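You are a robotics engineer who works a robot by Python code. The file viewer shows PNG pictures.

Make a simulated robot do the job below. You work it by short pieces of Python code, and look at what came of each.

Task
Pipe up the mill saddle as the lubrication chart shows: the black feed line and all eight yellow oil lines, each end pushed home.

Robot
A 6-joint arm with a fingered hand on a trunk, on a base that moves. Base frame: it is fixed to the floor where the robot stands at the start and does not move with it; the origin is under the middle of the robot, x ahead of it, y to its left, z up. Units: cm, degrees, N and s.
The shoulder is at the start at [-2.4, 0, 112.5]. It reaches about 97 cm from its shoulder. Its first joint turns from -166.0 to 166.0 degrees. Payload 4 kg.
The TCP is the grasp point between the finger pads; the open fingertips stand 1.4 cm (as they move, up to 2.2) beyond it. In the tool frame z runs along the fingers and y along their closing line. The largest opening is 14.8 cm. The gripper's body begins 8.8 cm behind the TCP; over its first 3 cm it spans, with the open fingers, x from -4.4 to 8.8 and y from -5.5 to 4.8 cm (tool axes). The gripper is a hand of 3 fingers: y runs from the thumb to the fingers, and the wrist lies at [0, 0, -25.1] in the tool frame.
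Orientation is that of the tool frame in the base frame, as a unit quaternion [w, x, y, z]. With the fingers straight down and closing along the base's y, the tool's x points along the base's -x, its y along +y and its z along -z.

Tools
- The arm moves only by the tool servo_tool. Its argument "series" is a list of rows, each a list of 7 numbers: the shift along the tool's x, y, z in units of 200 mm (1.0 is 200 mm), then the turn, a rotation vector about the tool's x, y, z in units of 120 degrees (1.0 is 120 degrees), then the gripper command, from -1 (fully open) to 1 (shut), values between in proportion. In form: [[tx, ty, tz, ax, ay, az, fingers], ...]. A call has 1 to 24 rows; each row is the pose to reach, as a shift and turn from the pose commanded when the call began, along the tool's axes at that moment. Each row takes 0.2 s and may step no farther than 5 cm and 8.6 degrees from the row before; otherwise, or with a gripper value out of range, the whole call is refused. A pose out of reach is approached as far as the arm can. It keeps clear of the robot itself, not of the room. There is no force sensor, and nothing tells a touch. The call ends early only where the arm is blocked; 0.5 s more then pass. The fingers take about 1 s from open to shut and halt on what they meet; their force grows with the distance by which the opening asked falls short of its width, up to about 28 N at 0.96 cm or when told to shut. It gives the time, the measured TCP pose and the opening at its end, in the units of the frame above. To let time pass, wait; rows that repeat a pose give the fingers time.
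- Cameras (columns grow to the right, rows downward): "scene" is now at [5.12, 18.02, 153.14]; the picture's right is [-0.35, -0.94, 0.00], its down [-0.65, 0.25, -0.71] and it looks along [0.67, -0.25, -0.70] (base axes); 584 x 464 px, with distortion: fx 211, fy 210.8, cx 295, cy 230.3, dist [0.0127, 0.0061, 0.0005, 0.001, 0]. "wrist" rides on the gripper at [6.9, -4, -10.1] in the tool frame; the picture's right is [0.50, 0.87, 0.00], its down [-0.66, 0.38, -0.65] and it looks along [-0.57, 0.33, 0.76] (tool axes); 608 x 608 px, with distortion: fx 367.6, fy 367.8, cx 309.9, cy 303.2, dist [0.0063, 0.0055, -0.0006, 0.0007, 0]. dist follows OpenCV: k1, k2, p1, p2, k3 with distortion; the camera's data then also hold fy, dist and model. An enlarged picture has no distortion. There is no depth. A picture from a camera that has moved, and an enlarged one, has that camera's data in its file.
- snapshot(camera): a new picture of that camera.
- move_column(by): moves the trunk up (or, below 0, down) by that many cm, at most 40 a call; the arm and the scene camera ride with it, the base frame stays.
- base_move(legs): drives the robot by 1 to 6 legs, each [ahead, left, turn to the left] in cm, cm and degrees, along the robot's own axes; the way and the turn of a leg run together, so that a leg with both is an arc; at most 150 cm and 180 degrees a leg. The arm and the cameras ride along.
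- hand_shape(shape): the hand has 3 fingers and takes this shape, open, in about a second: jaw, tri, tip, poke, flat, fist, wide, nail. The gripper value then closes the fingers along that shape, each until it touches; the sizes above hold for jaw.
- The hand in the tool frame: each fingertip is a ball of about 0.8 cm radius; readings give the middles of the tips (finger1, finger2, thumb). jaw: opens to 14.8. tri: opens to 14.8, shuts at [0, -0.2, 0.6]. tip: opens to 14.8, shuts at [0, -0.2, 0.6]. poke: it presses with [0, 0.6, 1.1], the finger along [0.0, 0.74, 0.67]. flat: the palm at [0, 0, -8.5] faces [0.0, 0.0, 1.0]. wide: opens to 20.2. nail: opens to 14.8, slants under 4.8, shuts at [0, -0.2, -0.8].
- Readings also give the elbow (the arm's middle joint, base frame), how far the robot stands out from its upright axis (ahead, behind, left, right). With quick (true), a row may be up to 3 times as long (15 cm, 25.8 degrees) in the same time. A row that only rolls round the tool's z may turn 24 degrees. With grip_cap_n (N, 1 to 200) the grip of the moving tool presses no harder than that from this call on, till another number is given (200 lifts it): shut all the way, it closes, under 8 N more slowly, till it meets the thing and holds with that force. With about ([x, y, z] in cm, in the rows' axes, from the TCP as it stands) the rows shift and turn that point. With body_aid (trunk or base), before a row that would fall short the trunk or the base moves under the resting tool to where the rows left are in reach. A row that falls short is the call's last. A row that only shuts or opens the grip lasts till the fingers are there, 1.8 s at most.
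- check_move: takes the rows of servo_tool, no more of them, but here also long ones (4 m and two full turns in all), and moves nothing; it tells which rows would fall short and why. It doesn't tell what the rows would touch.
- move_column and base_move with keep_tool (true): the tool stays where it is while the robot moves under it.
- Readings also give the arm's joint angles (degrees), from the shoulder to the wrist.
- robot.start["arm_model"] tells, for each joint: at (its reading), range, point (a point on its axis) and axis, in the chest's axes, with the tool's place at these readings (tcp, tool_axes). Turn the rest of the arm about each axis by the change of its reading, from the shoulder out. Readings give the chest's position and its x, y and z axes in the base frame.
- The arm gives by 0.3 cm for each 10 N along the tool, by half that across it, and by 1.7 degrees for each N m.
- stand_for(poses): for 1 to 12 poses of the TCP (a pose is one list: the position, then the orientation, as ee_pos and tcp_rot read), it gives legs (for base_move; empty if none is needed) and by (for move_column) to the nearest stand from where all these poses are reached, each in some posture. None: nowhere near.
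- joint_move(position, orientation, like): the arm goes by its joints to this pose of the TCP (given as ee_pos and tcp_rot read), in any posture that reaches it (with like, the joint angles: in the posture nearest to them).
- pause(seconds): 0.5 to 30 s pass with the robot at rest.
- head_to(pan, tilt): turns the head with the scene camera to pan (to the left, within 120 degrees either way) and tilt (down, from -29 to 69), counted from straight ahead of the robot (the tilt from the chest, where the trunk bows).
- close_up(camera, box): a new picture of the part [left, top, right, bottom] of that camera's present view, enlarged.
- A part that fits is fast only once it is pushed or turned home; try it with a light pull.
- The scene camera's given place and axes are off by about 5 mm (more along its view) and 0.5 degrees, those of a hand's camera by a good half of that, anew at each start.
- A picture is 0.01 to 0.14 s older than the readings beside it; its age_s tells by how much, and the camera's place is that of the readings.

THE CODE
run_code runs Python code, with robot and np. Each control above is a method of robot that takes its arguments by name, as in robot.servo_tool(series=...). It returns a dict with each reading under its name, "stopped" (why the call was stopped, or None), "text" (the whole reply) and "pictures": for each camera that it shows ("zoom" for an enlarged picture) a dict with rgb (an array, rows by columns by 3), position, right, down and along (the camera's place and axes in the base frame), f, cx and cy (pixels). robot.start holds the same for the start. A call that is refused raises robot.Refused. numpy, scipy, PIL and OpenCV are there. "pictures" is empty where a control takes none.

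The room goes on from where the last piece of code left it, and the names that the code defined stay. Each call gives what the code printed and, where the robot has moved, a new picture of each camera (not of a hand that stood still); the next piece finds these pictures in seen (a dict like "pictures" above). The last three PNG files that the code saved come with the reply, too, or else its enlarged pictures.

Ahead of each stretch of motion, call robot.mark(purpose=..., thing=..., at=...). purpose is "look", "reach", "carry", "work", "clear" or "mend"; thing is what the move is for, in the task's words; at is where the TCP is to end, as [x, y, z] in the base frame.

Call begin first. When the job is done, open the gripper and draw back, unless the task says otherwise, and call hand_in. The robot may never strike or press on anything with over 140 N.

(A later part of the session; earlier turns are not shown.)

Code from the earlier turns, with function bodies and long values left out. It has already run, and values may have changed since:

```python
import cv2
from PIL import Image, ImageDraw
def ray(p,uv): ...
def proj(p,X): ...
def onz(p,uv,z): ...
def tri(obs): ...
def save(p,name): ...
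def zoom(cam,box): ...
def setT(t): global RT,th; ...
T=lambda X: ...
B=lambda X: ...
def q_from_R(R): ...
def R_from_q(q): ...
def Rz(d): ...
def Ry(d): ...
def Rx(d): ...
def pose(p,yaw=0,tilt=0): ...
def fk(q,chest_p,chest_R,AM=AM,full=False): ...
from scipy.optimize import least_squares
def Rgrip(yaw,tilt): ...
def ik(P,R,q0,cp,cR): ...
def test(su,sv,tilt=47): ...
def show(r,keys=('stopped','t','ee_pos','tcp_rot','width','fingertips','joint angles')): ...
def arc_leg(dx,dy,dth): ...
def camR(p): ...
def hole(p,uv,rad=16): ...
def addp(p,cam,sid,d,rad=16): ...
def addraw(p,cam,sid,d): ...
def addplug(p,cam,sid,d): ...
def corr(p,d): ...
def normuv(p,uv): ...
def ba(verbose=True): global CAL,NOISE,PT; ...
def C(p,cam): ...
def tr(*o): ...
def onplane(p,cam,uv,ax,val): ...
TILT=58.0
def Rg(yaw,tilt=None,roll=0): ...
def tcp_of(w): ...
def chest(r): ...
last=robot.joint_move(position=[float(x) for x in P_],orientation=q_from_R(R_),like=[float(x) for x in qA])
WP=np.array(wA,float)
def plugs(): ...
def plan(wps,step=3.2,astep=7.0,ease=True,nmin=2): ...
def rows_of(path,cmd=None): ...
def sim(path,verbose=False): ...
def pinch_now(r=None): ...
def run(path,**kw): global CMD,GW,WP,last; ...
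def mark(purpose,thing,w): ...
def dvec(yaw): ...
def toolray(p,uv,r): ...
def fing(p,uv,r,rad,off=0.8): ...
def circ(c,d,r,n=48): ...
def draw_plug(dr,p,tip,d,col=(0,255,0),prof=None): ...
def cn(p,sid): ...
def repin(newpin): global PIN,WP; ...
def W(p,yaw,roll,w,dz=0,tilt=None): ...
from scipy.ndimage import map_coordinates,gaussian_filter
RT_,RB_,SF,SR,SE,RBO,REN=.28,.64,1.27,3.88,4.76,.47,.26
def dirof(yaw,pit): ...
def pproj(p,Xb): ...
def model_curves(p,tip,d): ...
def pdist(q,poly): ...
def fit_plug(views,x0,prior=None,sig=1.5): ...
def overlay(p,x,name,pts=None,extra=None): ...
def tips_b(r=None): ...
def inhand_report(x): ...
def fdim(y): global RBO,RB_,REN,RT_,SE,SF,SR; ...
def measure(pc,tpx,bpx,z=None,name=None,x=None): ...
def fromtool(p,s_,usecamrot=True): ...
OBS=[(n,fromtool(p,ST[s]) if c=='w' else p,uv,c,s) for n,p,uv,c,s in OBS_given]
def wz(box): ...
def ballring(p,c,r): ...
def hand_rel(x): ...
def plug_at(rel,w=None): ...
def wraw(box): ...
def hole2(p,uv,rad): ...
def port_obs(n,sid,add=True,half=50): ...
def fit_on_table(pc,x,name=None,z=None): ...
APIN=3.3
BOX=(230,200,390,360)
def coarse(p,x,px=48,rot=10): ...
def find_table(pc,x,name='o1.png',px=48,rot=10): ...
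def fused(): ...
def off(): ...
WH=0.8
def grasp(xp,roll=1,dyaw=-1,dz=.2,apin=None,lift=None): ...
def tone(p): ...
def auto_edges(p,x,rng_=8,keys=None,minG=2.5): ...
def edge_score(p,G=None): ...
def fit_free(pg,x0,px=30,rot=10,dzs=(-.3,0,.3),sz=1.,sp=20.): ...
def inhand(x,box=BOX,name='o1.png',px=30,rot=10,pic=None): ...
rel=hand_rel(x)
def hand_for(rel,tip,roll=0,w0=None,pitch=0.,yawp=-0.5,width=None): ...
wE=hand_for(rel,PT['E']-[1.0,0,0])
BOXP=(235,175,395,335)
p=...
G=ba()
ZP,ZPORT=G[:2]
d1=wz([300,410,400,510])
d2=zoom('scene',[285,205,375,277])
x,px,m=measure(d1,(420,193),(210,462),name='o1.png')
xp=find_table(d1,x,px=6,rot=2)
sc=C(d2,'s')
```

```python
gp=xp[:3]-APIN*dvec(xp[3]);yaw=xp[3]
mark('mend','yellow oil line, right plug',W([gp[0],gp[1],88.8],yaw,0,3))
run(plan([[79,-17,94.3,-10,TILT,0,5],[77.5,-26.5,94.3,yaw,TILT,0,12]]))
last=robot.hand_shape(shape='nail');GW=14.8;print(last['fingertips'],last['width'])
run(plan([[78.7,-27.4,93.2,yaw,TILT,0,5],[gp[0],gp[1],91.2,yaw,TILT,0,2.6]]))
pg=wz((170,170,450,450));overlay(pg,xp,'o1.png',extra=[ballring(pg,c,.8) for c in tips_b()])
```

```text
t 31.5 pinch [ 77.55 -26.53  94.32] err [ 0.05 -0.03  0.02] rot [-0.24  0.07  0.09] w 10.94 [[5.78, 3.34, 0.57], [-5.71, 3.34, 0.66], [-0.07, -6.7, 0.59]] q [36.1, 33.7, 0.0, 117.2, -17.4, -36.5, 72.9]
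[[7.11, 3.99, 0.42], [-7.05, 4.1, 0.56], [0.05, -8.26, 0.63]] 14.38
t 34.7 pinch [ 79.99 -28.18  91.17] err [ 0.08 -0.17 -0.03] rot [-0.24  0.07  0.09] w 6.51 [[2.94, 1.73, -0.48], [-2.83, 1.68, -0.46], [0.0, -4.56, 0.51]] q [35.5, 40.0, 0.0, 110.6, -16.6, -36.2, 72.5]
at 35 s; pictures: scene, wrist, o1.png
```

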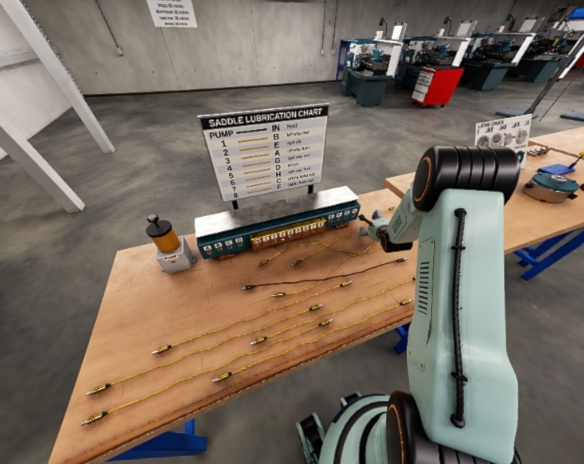

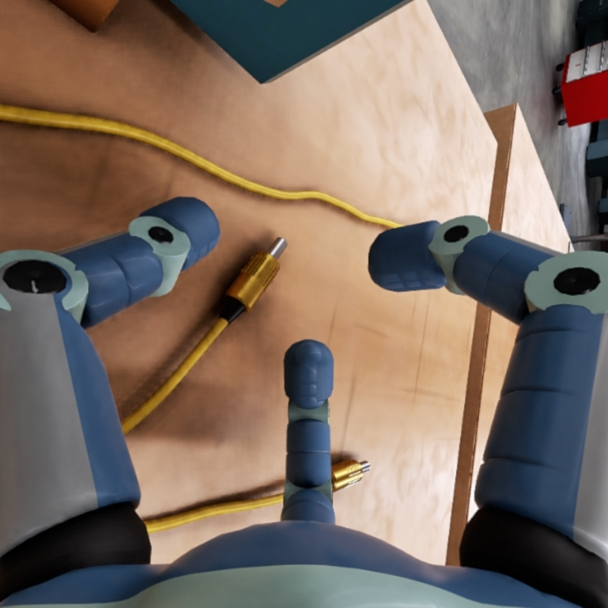

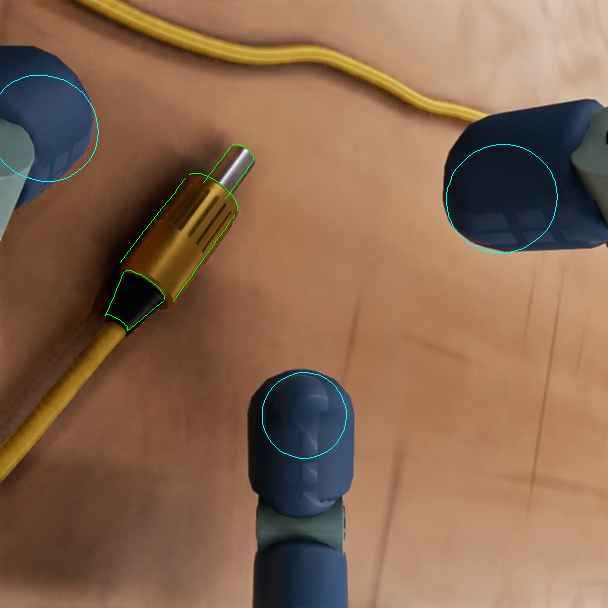

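```python
r_=robot.snapshot(camera='wrist');print({k:v for k,v in r_.items() if k not in('pictures',)})
import time;time.sleep(1.5)
r_=robot.snapshot(camera='wrist');save(r_['pictures']['wrist'],'o1.png')
```

```text
{'stopped': None, 'text': 'taken', 'taken': ''}
at 35 s; pictures: o1.png
```

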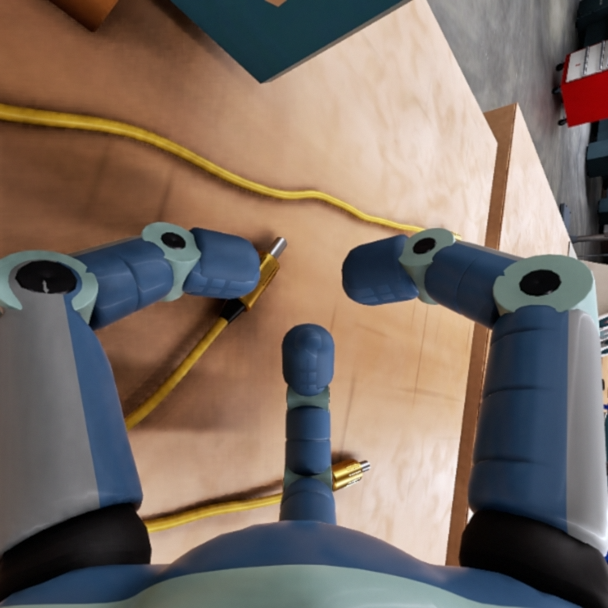

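```python
run([W(WP,yaw,0,5,.9),W(WP,yaw,0,8,1.8)],grip_cap_n=8)
last=robot.hand_shape(shape='tip');GW=14.8;print(last['fingertips'],last['width'])
run([W(WP,yaw,0,8,0),W(WP,yaw,0,3,-.3),W(WP,yaw,0,2.8,-1.5),W(WP,yaw,0,2.8,-2.7),W(WP,yaw,0,2.8,-3.1)])
time.sleep(1)
pg=wz((170,170,450,450));overlay(pg,xp,'o2.png',extra=[ballring(pg,c,.8) for c in tips_b()])
pg=wz(BOX);xp=find_table(pg,xp)
```

```text
t 36.3 pinch [ 79.76 -27.91  92.88] err [-0.15  0.09 -0.12] rot [-0.24  0.07  0.09] w 10.39 [[4.16, 2.41, 0.59], [-4.27, 2.36, 0.72], [-0.01, -4.67, 0.65]] q [35.7, 37.5, 0.0, 111.5, -17.5, -34.7, 73.3]
[[7.08, 4.16, 0.62], [-7.15, 4.1, 0.59], [-0.02, -8.13, 0.71]] 14.26
t 40.2 pinch [ 79.96 -28.02  89.81] err [ 0.06 -0.01 -0.09] rot [-0.24  0.07  0.09] w 2.92 [[1.83, 1.02, 0.69], [-1.8, 1.04, 0.53], [-0.03, -2.17, 0.58]] q [35.4, 41.7, 0.0, 110.4, -15.9, -37.6, 71.7]
plug [ 82.79 -29.37  88.56 -26.71  -0.  ] res 0.55 size-z 88.55
at 40 s; pictures: scene, wrist, o2.png, o1.png
```

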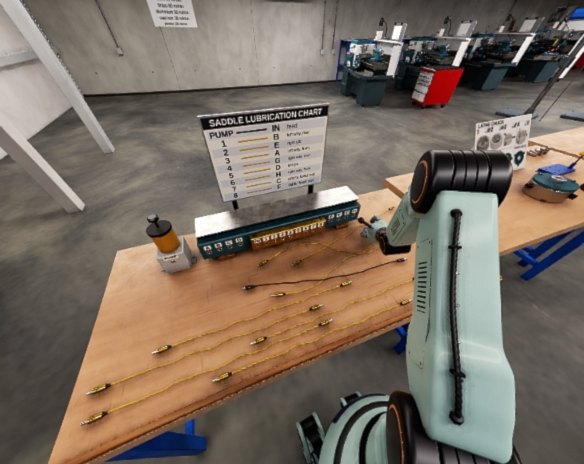

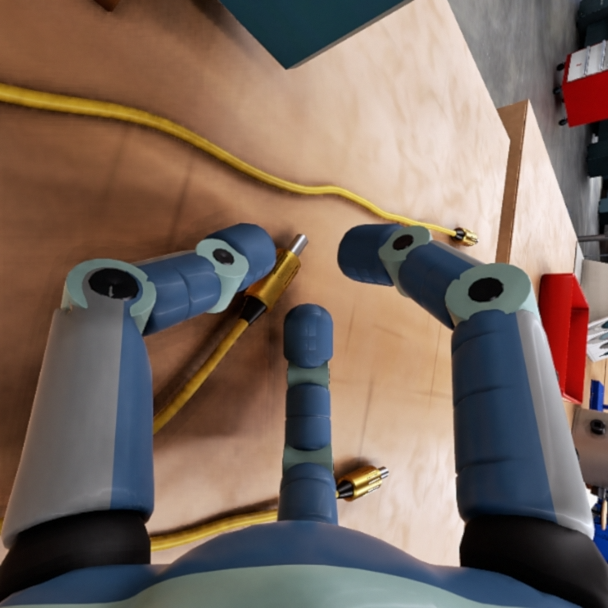

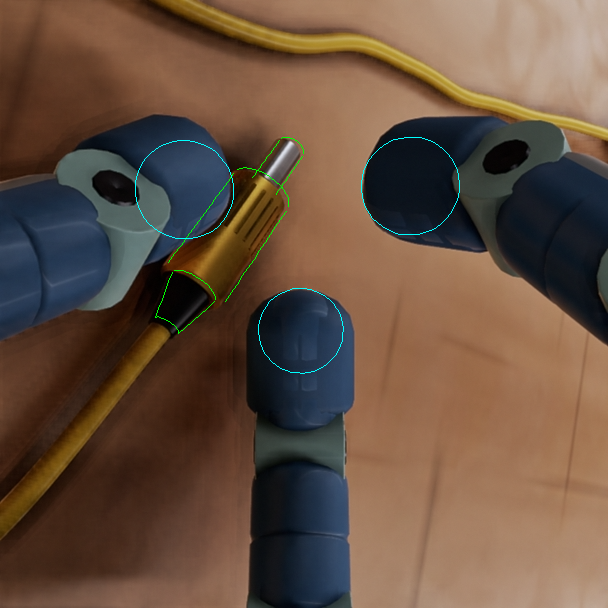

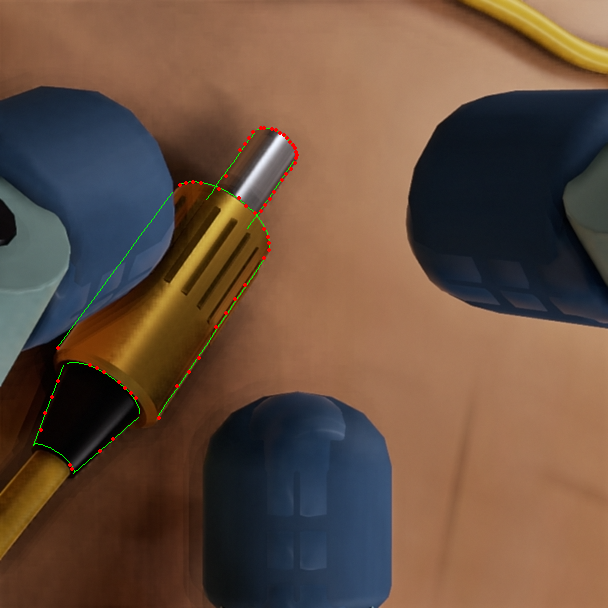

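```python
WH=1.1;CAP=5
def crop(p,box=(230,200,390,360),n=304): return np.array(Image.fromarray(p['rgb']).resize((n,n)))
gp=grasp(xp,roll=0,dz=.33);seq=[wz(BOX)]
def st(): print(last['t'],last['width'],last['fingertips'])
last=robot.pause(seconds=1.0);st();seq.append(wz(BOX))
run([W(WP,WP[3],0,WH,.3),W(WP,WP[3],0,WH,.8)]);seq.append(wz(BOX))
for i in range(3):
    last=robot.pause(seconds=1.5);st();seq.append(wz(BOX))
Image.fromarray(np.vstack([np.hstack([crop(p,n=400) for p in seq[:3]]),np.hstack([crop(p,n=400) for p in seq[3:]])])).save('o2.png')
x,pg=inhand(xp+[0,0,.8,0,0],pic=seq[-1])
```

```text
t 42.1 pinch [ 79.8  -27.94  88.95] err [-0.   -0.05 -0.04] rot [-0.08  0.08 -0.04] w 1.36 [[0.77, 0.53, 0.31], [-1.12, 0.71, 0.56], [-0.01, -1.23, 0.55]] q [34.7, 42.7, 0.0, 110.6, -12.8, -38.4, 70.1]
43.1 1.05 [[0.71, 0.41, 0.37], [-1.0, 0.7, 0.5], [-0.01, -1.23, 0.55]]
t 43.9 pinch [ 79.69 -27.84  89.63] err [-0.12  0.05 -0.16] rot [0.02 0.1  0.  ] w 1.18 [[0.9, 0.61, 0.51], [-1.01, 0.53, 0.46], [-0.01, -1.18, 0.48]] q [34.8, 41.6, 0.0, 110.9, -13.0, -37.7, 70.4]
45.6 1.21 [[1.09, 0.67, 0.52], [-1.08, 0.73, 0.6], [-0.01, -1.41, 0.61]]
47.1 1.21 [[1.09, 0.67, 0.52], [-1.08, 0.73, 0.6], [-0.01, -1.41, 0.61]]
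48.6 1.21 [[1.09, 0.67, 0.52], [-1.08, 0.73, 0.6], [-0.01, -1.41, 0.61]]
plug [ 82.57 -29.64  88.81 -29.05   0.72] score 4.5 res 0.44
f1 s,left,up [2.2  0.17 2.71]
f2 s,left,up [ 3.11 -0.99  1.12]
th s,left,up [3.24 1.39 0.99]
at 49 s; pictures: scene, wrist, o2.png, o1.png
```

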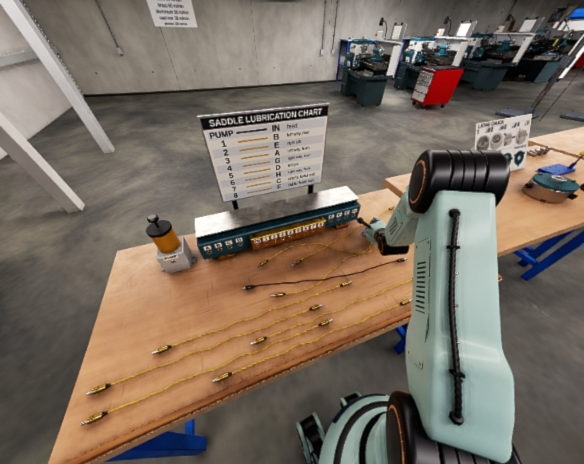

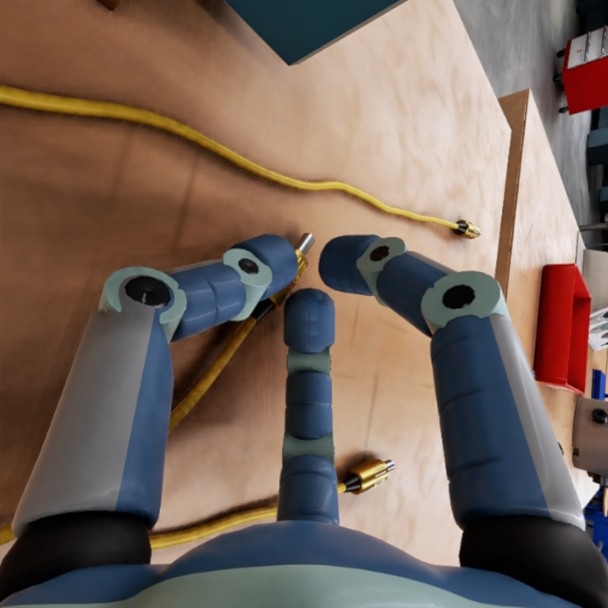

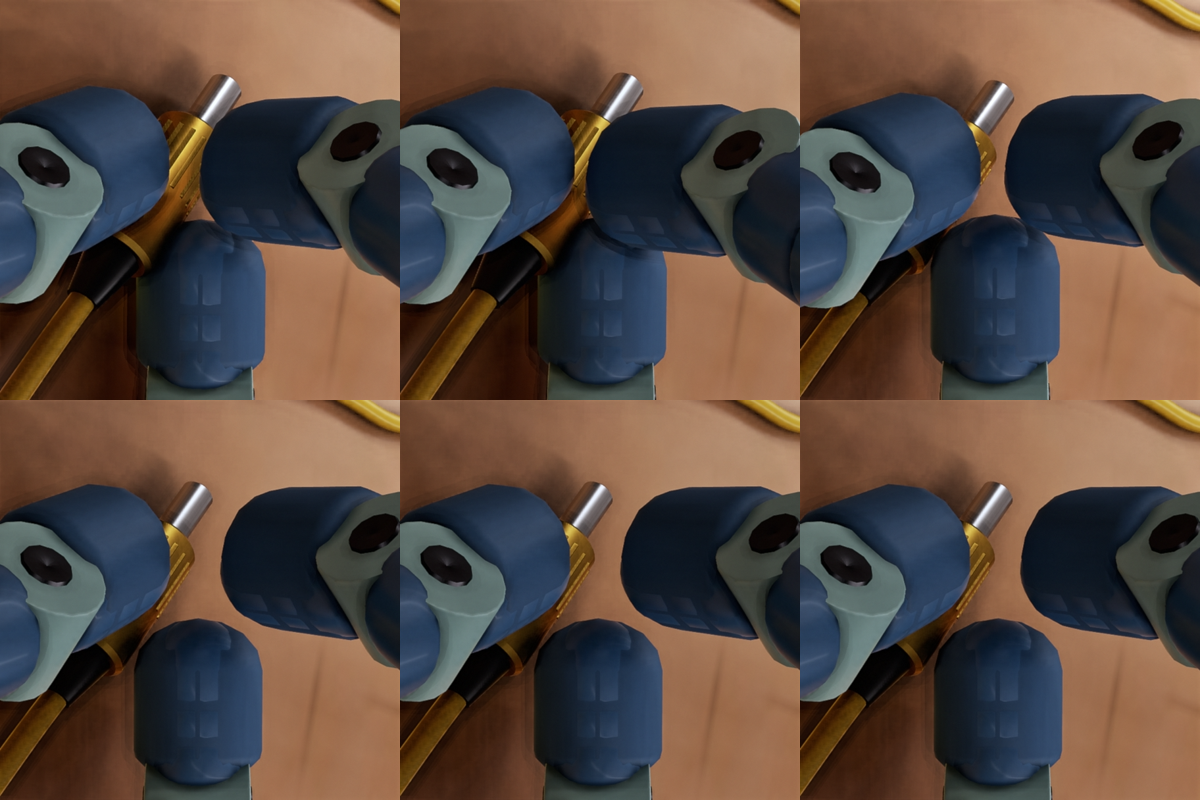

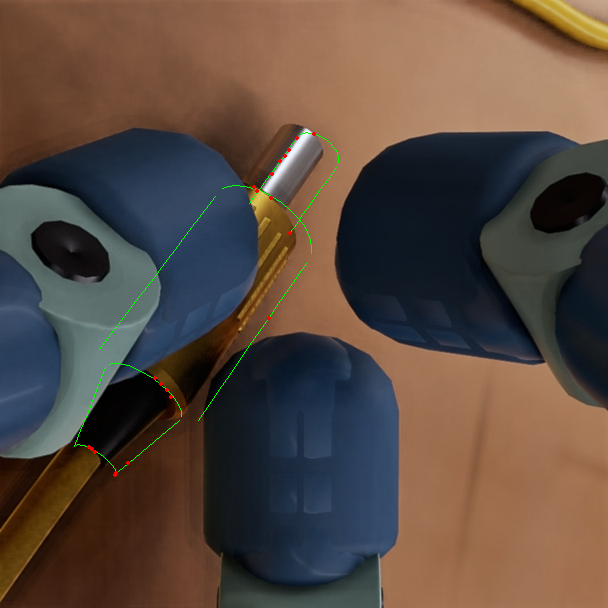

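```python
run([W(WP,WP[3],0,2.7,0)])
pg=wz(BOX);xp=find_table(pg,xp,name='o3.png')
WH=1.2;CAP=5
def grasp(xp,roll=0,dyaw=0,dz=-.05,apin=None,lift=None):
    o=off();gp=xp[:3]-(apin or APIN)*dvec(xp[3])+[0,0,dz]-o;yaw=xp[3]+dyaw
    h=max(WP[2]-gp[2],.6)
    path=[W(gp,yaw,roll,2.7,.6*h),W(gp,yaw,roll,2.35,.25),W(gp,yaw,roll,2.0,.05),W(gp,yaw,roll,WH,0),W(gp,yaw,roll,WH,0)]
    if lift: path+=[W(gp,yaw,roll,WH,.3),W(gp,yaw,roll,WH,lift)]
    run(path,grip_cap_n=CAP);return gp
gp=grasp(xp);seq=[wz(BOX)];print(tips_b())
last=robot.pause(seconds=1.0);st();seq.append(wz(BOX))
run([W(WP,WP[3],0,WH,.3),W(WP,WP[3],0,WH,.8)]);seq.append(wz(BOX))
for i in range(3):
    last=robot.pause(seconds=1.0);st();seq.append(wz(BOX))
Image.fromarray(np.vstack([np.hstack([crop(p,n=400) for p in seq[:3]]),np.hstack([crop(p,n=400) for p in seq[3:]])])).save('o2.png')
x,pg=inhand(xp+[0,0,.8,0,0],pic=seq[-1])
```

```text
t 49.2 pinch [ 79.71 -27.85  89.65] err [-0.09  0.03 -0.14] rot [-0.08  0.08 -0.04] w 2.83 [[1.89, 1.13, 0.54], [-1.78, 1.13, 0.57], [0.05, -2.14, 0.57]] q [34.8, 41.6, 0.0, 110.9, -13.0, -37.7, 70.4]
plug [ 82.68 -29.58  88.56 -28.77   0.  ] res 0.61 size-z 88.58
t 50.9 pinch [ 79.96 -28.07  88.67] err [ 0.1  -0.07  0.04] rot [-0.13 -0.05 -0.04] w 1.84 [[0.91, 0.47, 0.3], [-1.08, 0.85, 0.37], [0.02, -1.38, 0.38]] q [34.2, 43.2, 0.0, 110.0, -10.8, -38.4, 69.3]
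[[ 80.68  -28.41   90.42 ]
 [ 79.384 -29.21   89.083]
 [ 80.512 -26.999  88.936]]
51.9 1.72 [[0.79, 0.39, 0.34], [-1.01, 0.81, 0.53], [0.02, -1.38, 0.38]]
t 52.9 pinch [ 79.9  -27.95  89.5 ] err [0.04 0.05 0.07] rot [-0.19  0.01 -0.22] w 1.49 [[0.97, 0.61, 0.39], [-1.15, 0.72, 0.59], [0.04, -1.53, 0.49]] q [34.3, 41.9, 0.0, 110.6, -11.0, -37.6, 69.4]
53.9 1.34 [[0.87, 0.56, 0.35], [-1.15, 0.72, 0.59], [0.01, -1.49, 0.57]]
54.9 1.34 [[0.87, 0.56, 0.35], [-1.15, 0.72, 0.59], [0.01, -1.49, 0.57]]
55.9 1.34 [[0.87, 0.56, 0.35], [-1.15, 0.72, 0.59], [0.01, -1.49, 0.57]]
plug [ 82.88 -29.44  89.17 -27.06  -1.18] score 8.4 res 0.36
f1 s,left,up [ 2.52 -0.1   2.01]
f2 s,left,up [ 3.2  -1.23  0.46]
th s,left,up [3.19 1.27 0.38]
at 56 s; pictures: scene, wrist, o3.png, o2.png, o1.png
```

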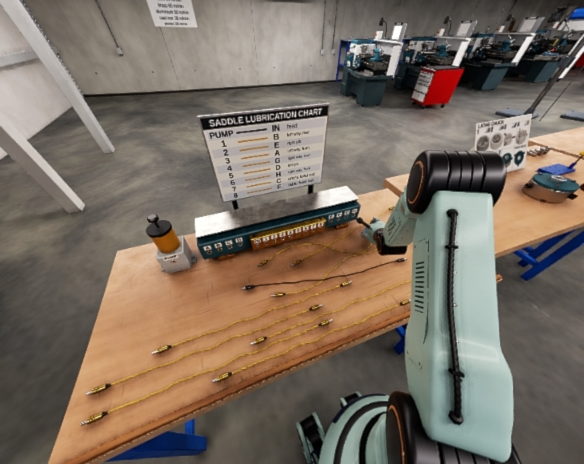

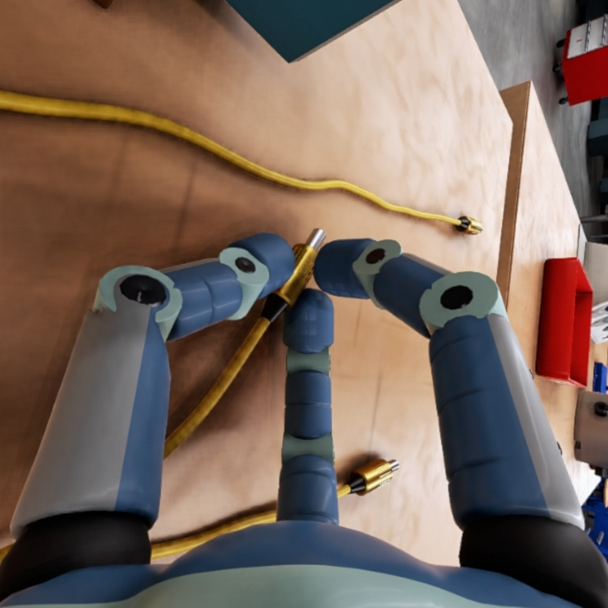

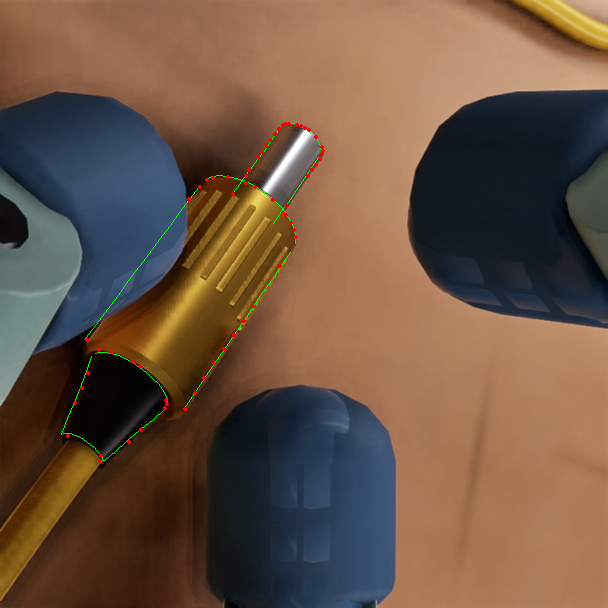

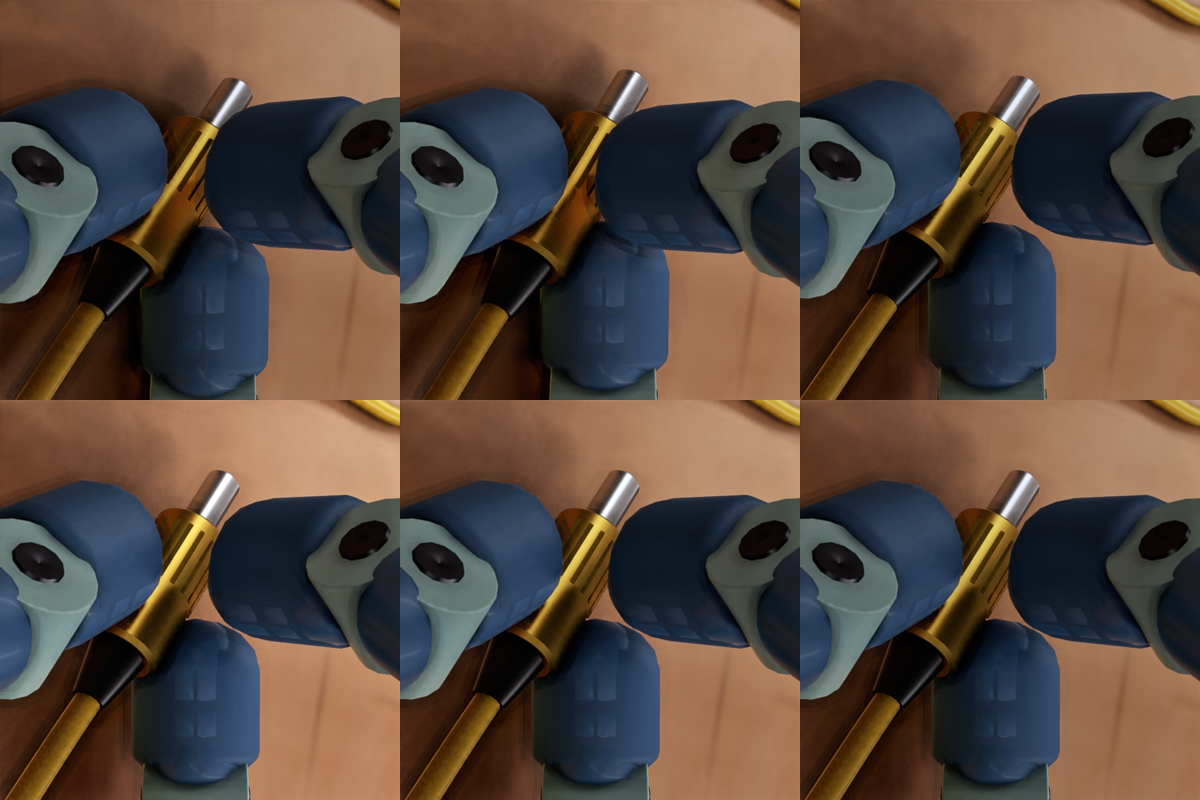

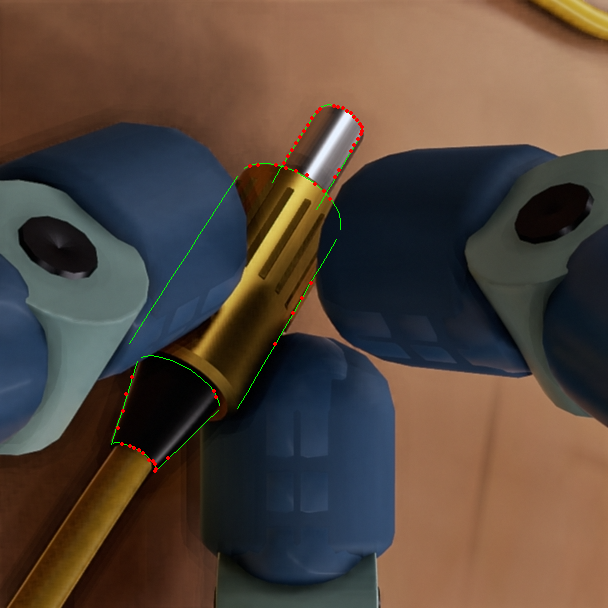

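```python
rel=hand_rel(x);WH=0.9
wE=hand_for(rel,PT['E']-[1.0,0,0]);print(wE)
mark('carry','yellow oil line, plug for port E',wE)
p=plan([[79.5,-25.5,92,-23,TILT,0,WH],[79.5,-16,93.8,-6,TILT,0,WH],wE],step=2.2,astep=5);p[:,6]=WH;print(sim(p))
run(p);
x,pg=inhand(plug_at(rel),box=BOXP);print(hand_rel(x),rel)
```

```text
[ 82.825 -11.538  93.938  -2.43   59.258   0.      0.9  ]
{'n': 11, 'err': np.float64(0.0), 'maxstep': np.float64(5.1), 'j6': (-43, -38), 'j4': 121, 'end': array([ 27.,  33.,   0., 119., -35., -43.,  77.])}
t 58.5 pinch [ 82.9  -11.61  93.8 ] err [ 0.07 -0.07 -0.14] rot [ 0.14 -0.02 -0.16] w 1.35 [[0.87, 0.56, 0.35], [-1.08, 0.76, 0.6], [0.01, -1.49, 0.57]] q [26.9, 33.5, 0.0, 119.0, -34.3, -42.7, 76.9]
plug [ 86.17 -11.41  93.66   0.9   -0.87] score 6.9 res 0.35
f1 s,left,up [ 2.5  -0.25  1.85]
f2 s,left,up [ 3.15 -1.35  0.34]
th s,left,up [3.11 1.14 0.21]
(array([0.734, 0.042, 3.425]), array([0.461, 0.196, 0.866])) (array([0.604, 0.18 , 3.529]), array([0.459, 0.226, 0.859]))
at 59 s; pictures: scene, wrist, o1.png
```

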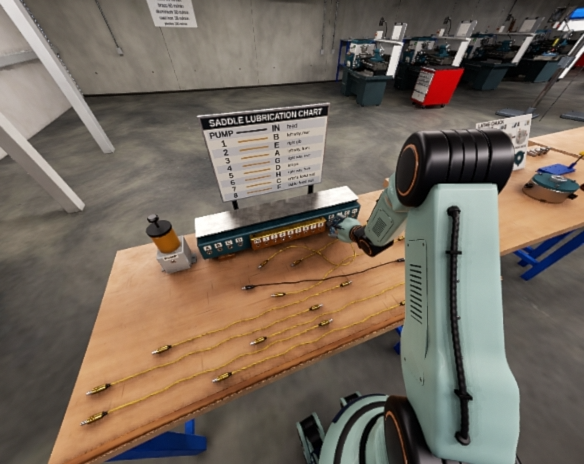

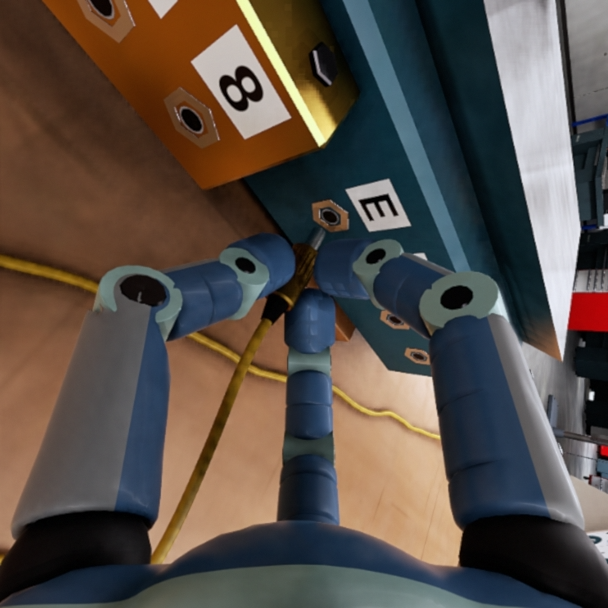

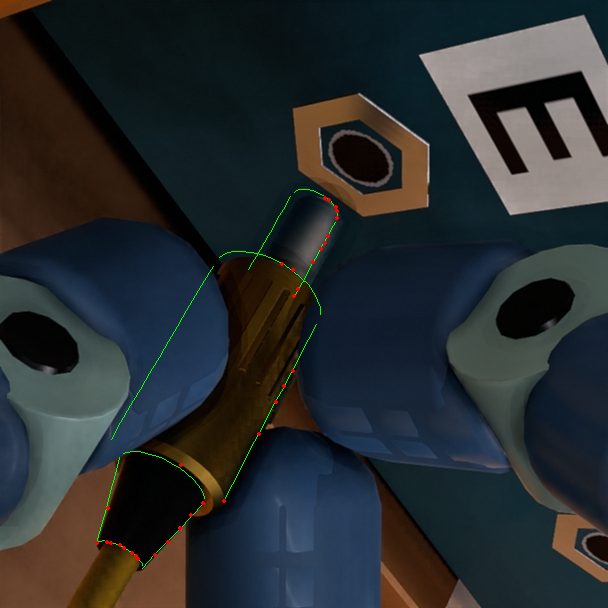

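```python
def bluemask(p):
    raw=gaussian_filter(np.asarray(p['rgb']).astype(float),(1.5,1.5,0));R_,G_,B_=raw[...,0],raw[...,1],raw[...,2]
    return ((B_>R_+12)&(B_>1.45*R_)&(G_<.79*B_))|((G_>R_+8)&(G_>=B_-3)&(R_>45)&(B_>R_))
def auto_edges(p,x,rng_=8,keys=None,minG=2.0):
    if '_img' not in p: p['_img']=gaussian_filter(tone(p),(1.0,1.0,0));p['_blue']=bluemask(p)
    img,blue,pts=p['_img'],p['_blue'],{}
    for k,c in model_curves(p,np.array(x[:3]),dirof(x[3],x[4])).items():
        if keys and k not in keys: continue
        uv=pproj(p,c);tg=np.gradient(uv,axis=0);tg/=np.linalg.norm(tg,axis=1)[:,None];l=[]
        for q,t in zip(uv,tg):
            n=np.array([-t[1],t[0]]);s=np.arange(-rng_-1,rng_+1.1,.5)
            P=q+s[:,None,None]*n+np.arange(-2,3)[None,:,None]*t
            if P.min()<1 or P[...,0].max()>img.shape[1]-2 or P[...,1].max()>img.shape[0]-2: continue
            if blue[P[...,1].round().astype(int),P[...,0].round().astype(int)].mean()>(.62 if k in('tipL','tipR','end') else .1): continue
            pr=np.stack([map_coordinates(img[...,ch],[P[...,1],P[...,0]],order=1).mean(1) for ch in range(3)],1)
            g=np.linalg.norm(np.gradient(pr,.5,axis=0),axis=1);gw=np.sqrt(g)*np.exp(-.5*(s/(rng_*1.3))**2);i=np.argmax(gw)
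            if g[i]>minG and 1<i<len(s)-2 and g[i]>=g[i-1] and g[i]>=g[i+1]: l.append(q+s[i]*n)
        if l: pts[k]=l
    return pts
def bright(p,g=.6): q=dict(p);q['rgb']=(255*(np.asarray(p['rgb'])/255.)**g).astype(np.uint8);return q
def hole3(p,uv,rad=90):
    g=gaussian_filter(tone(p).max(2),.8);c=np.array(uv,float)
    for it in range(3):
        u,v=c;c0=np.median(g[int(v)-3:int(v)+4,int(u)-3:int(u)+4]);P=[]
        for a in np.linspace(0,2*np.pi,72,endpoint=False):
            s=np.arange(0,rad,.25);pr=map_coordinates(g,[v+s*np.sin(a),u+s*np.cos(a)],order=1);i=np.argmax(pr>c0+25)
            if i>0: P.append([u+s[i]*np.cos(a),v+s[i]*np.sin(a)])
        P=np.array(P,np.float32);e=cv2.fitEllipse(P);c=np.array(e[0])
    return c,e[1],P
def port_pose(p,n,name=None):
    """hole centre on the known face plane, and the face depth that its size implies"""
    c,ax,P=hole3(p,pproj(p,PT[n])[0]);o,d=ray(p,c);o,d=T(o),T(d);X=o+d*(PT[n][0]-o[0])/d[0]
    Q=[]
    for q in P:
        o,d=ray(p,q);o,d=T(o),T(d);Q.append((o+d*(PT[n][0]-o[0])/d[0])[1:])
    Q=np.array(Q);s=least_squares(lambda y:np.linalg.norm(Q-y[:2],axis=1)-y[2],np.r_[X[1:],.33],loss='soft_l1',f_scale=.005)
    return np.r_[X[0],s.x[:2]],s.x[2]
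x,pg=inhand(x,pic=pg,px=8,rot=4);overlay(bright(pg),x,'o1.png',auto_edges(pg,x,3))
H,rad=port_pose(pg,'E');print(H,rad,PT['E'])
def sz(X,half=24):
    uv=proj(C(seen['scene'],'s'),B(X));return C(zoom('scene',[uv[0]-half*1.26,uv[1]-half,uv[0]+half*1.26,uv[1]+half]),'s')
sp=sz(PT['E']-[2,0,0]);overlay(bright(sp),x,'o2.png',extra=[circ(PT['E'],np.array([1.,0,0]),.33)])
```

```text
plug [ 86.2  -11.52  93.65   0.22  -0.26] score 7.6 res 0.39
f1 s,left,up [ 2.51 -0.18  1.89]
f2 s,left,up [ 3.16 -1.29  0.39]
th s,left,up [3.15 1.21 0.26]
[ 87.154 -11.621  93.663] 0.34431643877788526 [ 87.154 -11.533  93.703]
at 59 s; pictures: o1.png, o2.png
```

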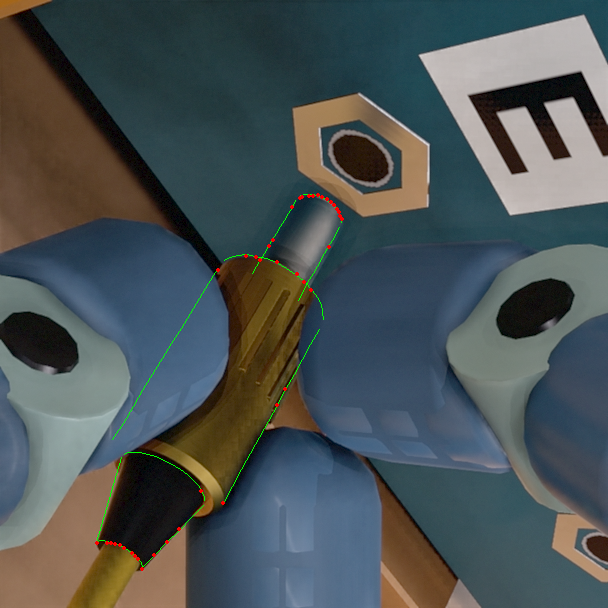

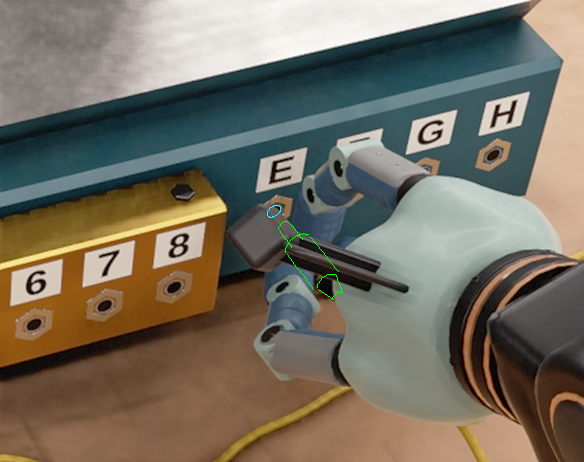

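```python
rel=hand_rel(x);xa=x.copy()
dl=H-x[:3];print(dl)
w0=np.r_[WP,WH]
def Wd(du,dv=0,dz=0,w=None,base=None):
    b=np.array(w0 if base is None else base,float).copy();b[:3]+=[du,dv,dz]
    if w is not None: b[6]=w
    return b
mark('work','yellow oil line, plug into port E',Wd(dl[0]+1.27,dl[1],dl[2]))
run([Wd(.35,dl[1],dl[2]),Wd(.75,dl[1],dl[2]),Wd(dl[0]+.1,dl[1],dl[2]),Wd(dl[0]+.4,dl[1],dl[2])])
x,pg=inhand(plug_at(rel),box=BOXP,px=16,rot=6);print(hand_rel(x),rel);overlay(bright(pg),x,'o1.png',extra=[circ(PT['E'],np.array([1.,0,0]),.34)])
```

```text
[ 0.95  -0.106  0.014]
t 59.8 pinch [ 84.27 -11.77  93.89] err [ 0.1  -0.12 -0.06] rot [ 0.14 -0.02 -0.16] w 1.21 [[0.87, 0.56, 0.35], [-0.88, 0.36, 0.39], [-0.09, -1.18, 0.48]] q [26.2, 34.3, 0.0, 116.5, -34.5, -41.1, 78.0]
plug [ 87.52 -11.62  93.49   2.81  -5.06] score 4.5 res 0.36
f1 s,left,up [ 2.63 -0.12  1.93]
f2 s,left,up [ 3.35 -0.74  0.45]
th s,left,up [3.15 0.98 0.35]
(array([ 0.489, -0.005,  3.532]), array([0.42 , 0.134, 0.898])) (array([0.689, 0.132, 3.464]), array([0.463, 0.211, 0.861]))
at 60 s; pictures: scene, wrist, o1.png
```

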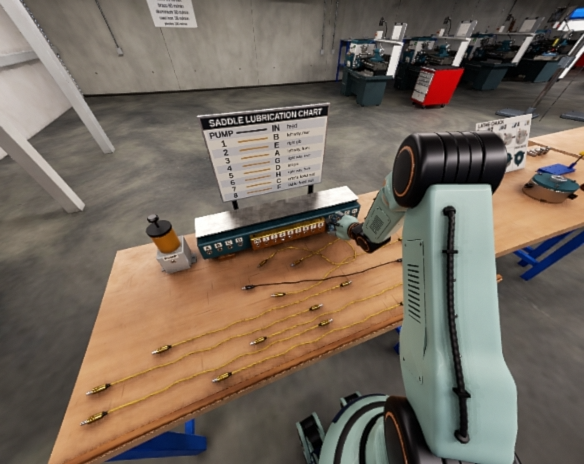

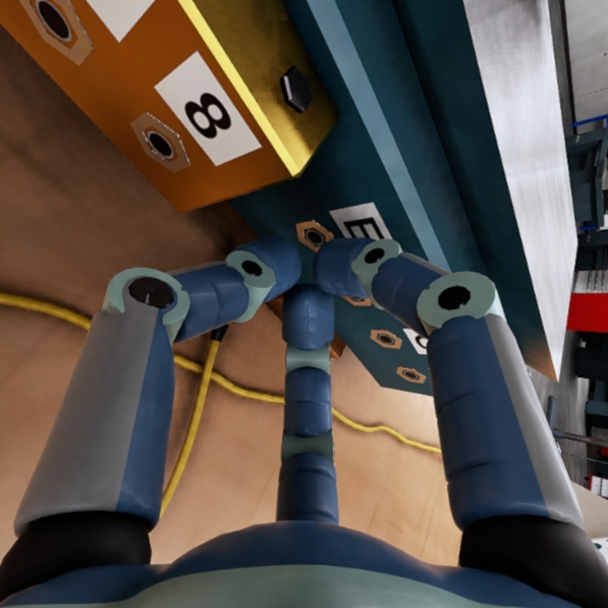

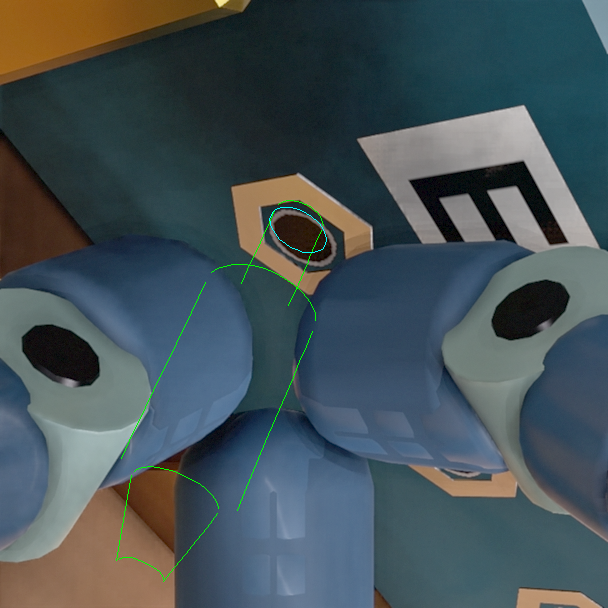

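```python
d1=wz([170,280,320,430]);overlay(bright(d1),None,'o1.png');d2=C(zoom('scene',[270,205,380,295]),'s');overlay(bright(d2,.8),None,'o2.png')
print(T(onz(C(fromtool(seen['wrist'],last),'w'),(216,340),ZP)))
```

```text
[ 82.7   -13.415  88.564]
at 60 s; pictures: o1.png, o2.png
```

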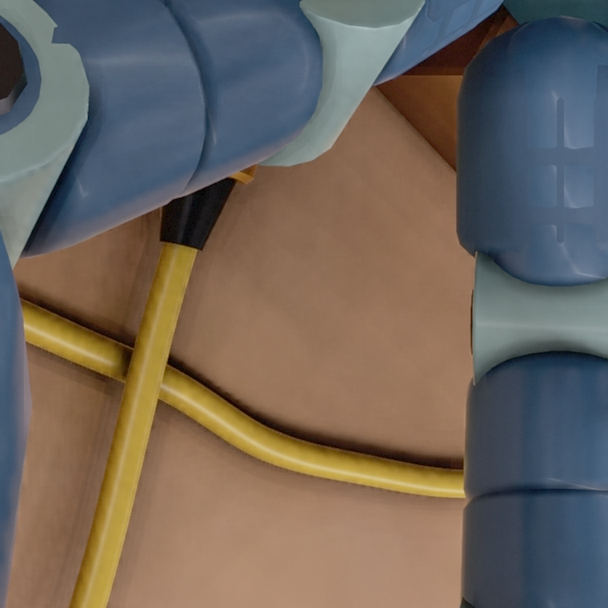

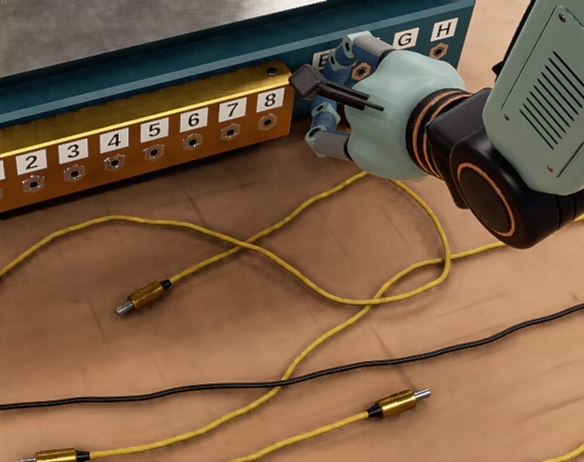

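```python
TILT=48.
b=T(onz(d1,(180,247),ZP));b2_=T(onz(d1,(203,185),ZP));yw=np.degrees(np.arctan2(*(b2_-b)[[1,0]]));print(b,yw)
xp=np.r_[b+SE*dvec(yw),yw,0];gp=xp[:3]-APIN*dvec(yw)
mark('mend','yellow oil line, right plug',W(gp,yw,0,3))
p=plan([[83,-12.3,92.8,yw*.4,53,0,2.6],W(gp,yw,0,2.9,1.5)]);print(sim(p));run(p,grip_cap_n=8);time.sleep(.5)
pg=wz(BOX);xp=find_table(pg,xp,px=70,rot=16)
```

```text
[ 82.619 -13.373  88.564] 14.780949997465994
{'n': 5, 'err': np.float64(0.0), 'maxstep': np.float64(13.4), 'j6': (-40, -36), 'j4': 116, 'end': array([ 32.,  40.,   0., 103., -78., -36., 104.])}
t 61.8 pinch [ 84.03 -12.92  89.92] err [-0.01  0.08 -0.14] rot [ 0.02 -0.01  0.1 ] w 2.64 [[1.9, 1.08, 0.58], [-1.87, 1.14, 0.56], [0.04, -2.14, 0.6]] q [31.5, 39.8, 0.0, 103.1, -78.0, -36.4, 103.3]
plug [ 87.15 -11.54  88.56  22.34   0.  ] res 0.49 size-z 88.54
at 62 s; pictures: scene, wrist, o1.png
```

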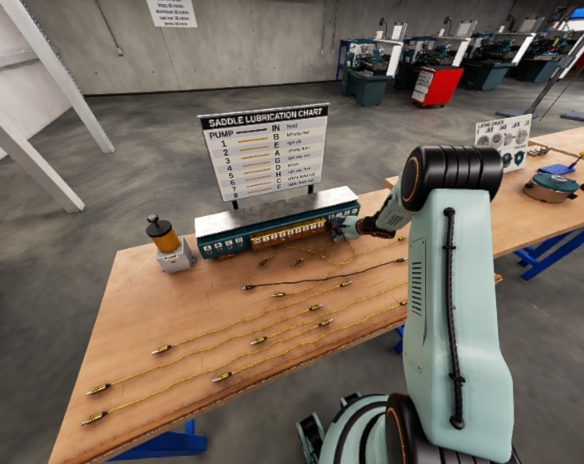

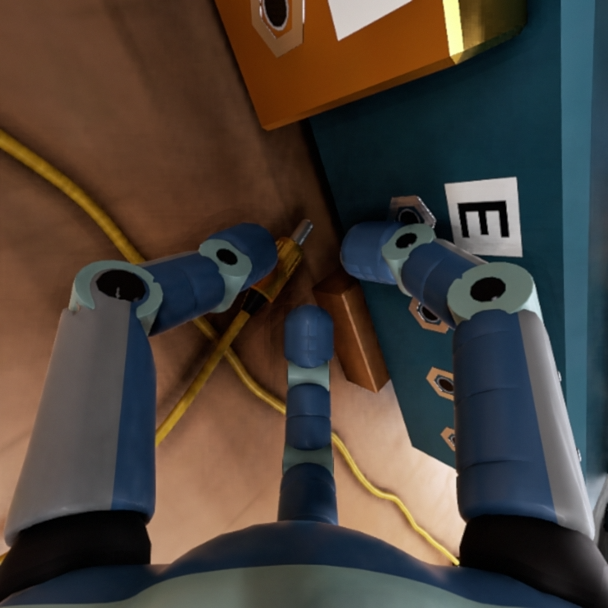

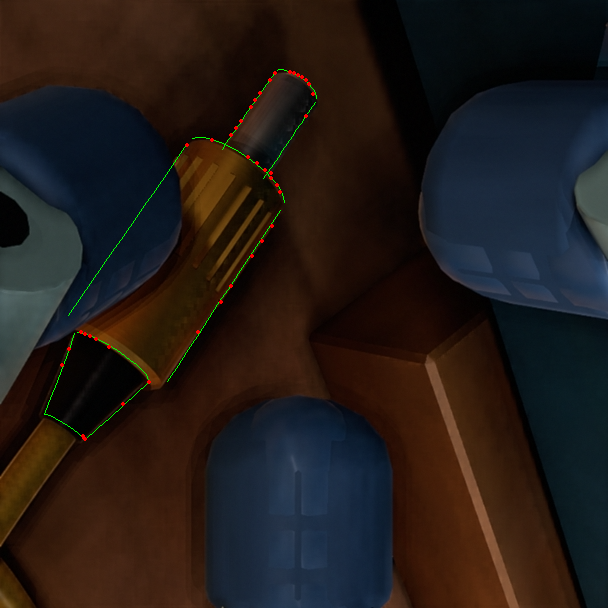

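```python
WH=1.0;CAP=5
gp=grasp(xp,dz=-.15,dyaw=-1);seq=[wz(BOX)];print(tips_b())
w0=np.r_[WP,WH];run([Wd(-.2,0,.3),Wd(-.8,0,.8),Wd(-1.4,0,1.2)]);time.sleep(1)
x,pg=inhand(xp+[-1.4,0,1.2,0,0]);overlay(bright(pg),x,'o1.png')
```

```text
t 63.1 pinch [ 84.14 -12.71  88.64] err [0.04 0.16 0.15] rot [-0.19  0.05  0.04] w 1.98 [[1.01, 0.45, 0.35], [-1.23, 0.8, 0.42], [0.15, -1.34, 0.4]] q [32.7, 43.1, 0.0, 99.2, -85.6, -40.4, 104.6]
[[ 85.194 -12.164  90.251]
 [ 84.66  -13.905  88.899]
 [ 83.797 -11.511  88.998]]
t 64.2 pinch [ 82.78 -12.94  89.58] err [ 0.09 -0.08 -0.11] rot [-0.32 -0.06  0.12] w 1.75 [[1.01, 0.58, 0.42], [-1.15, 0.77, 0.52], [0.03, -1.38, 0.49]] q [33.5, 40.8, 0.0, 102.0, -85.6, -40.8, 103.6]
plug [ 85.72 -11.61  89.5   21.48  -1.45] score 7.4 res 0.29
f1 s,left,up [ 1.99 -0.15  1.64]
f2 s,left,up [ 3.07 -1.4   0.23]
th s,left,up [3.13 1.05 0.2 ]
at 64 s; pictures: scene, wrist, o1.png
```

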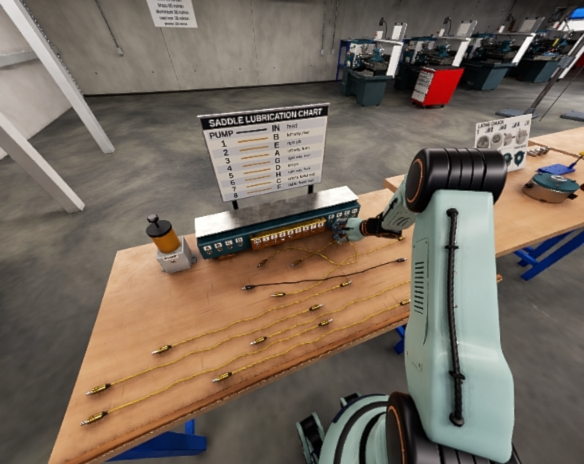

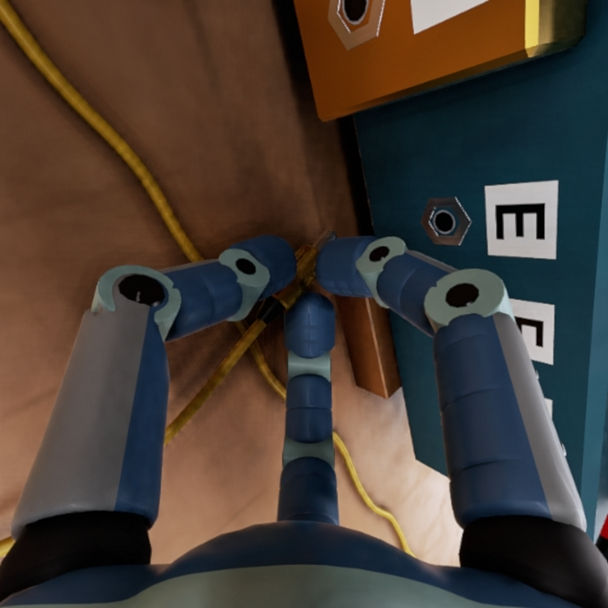

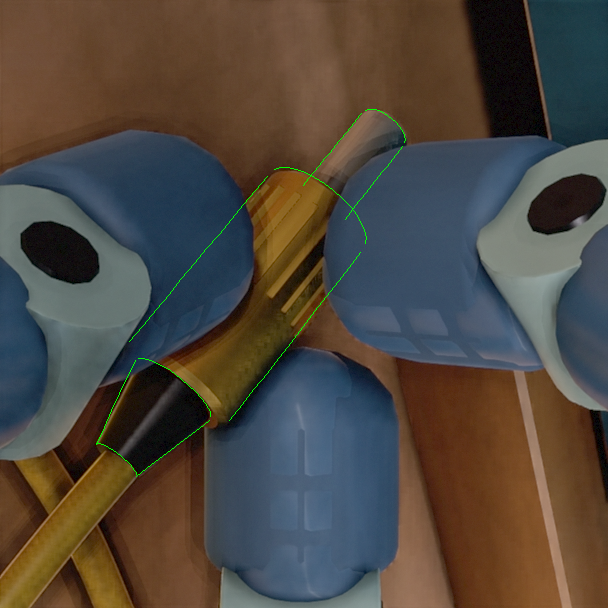

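```python
WH=0.6;w0=np.r_[WP,WH];pg0=pg
run([Wd(-.1,0,.1),Wd(-.2,0,.2)],grip_cap_n=9);time.sleep(1.5)
last=robot.pause(seconds=.5);st()
x,pg=inhand(x+[-.2,0,.2,0,0]);overlay(bright(pg),x,'o1.png')
```

```text
t 64.8 pinch [ 82.68 -12.84  89.84] err [ 0.19  0.02 -0.05] rot [-0.32 -0.06  0.12] w 1.48 [[0.9, 0.52, 0.35], [-1.17, 0.71, 0.49], [0.05, -1.31, 0.55]] q [33.7, 40.5, 0.0, 102.3, -85.7, -40.9, 103.6]
65.3 1.47 [[0.8, 0.51, 0.47], [-1.17, 0.71, 0.49], [0.05, -1.31, 0.55]]
plug [ 85.59 -11.56  89.76  21.52  -1.4 ] score 6.7 res 0.41
f1 s,left,up [ 2.04 -0.15  1.43]
f2 s,left,up [ 3.08 -1.32  0.21]
th s,left,up [3.   1.04 0.19]
at 65 s; pictures: scene, wrist, o1.png
```

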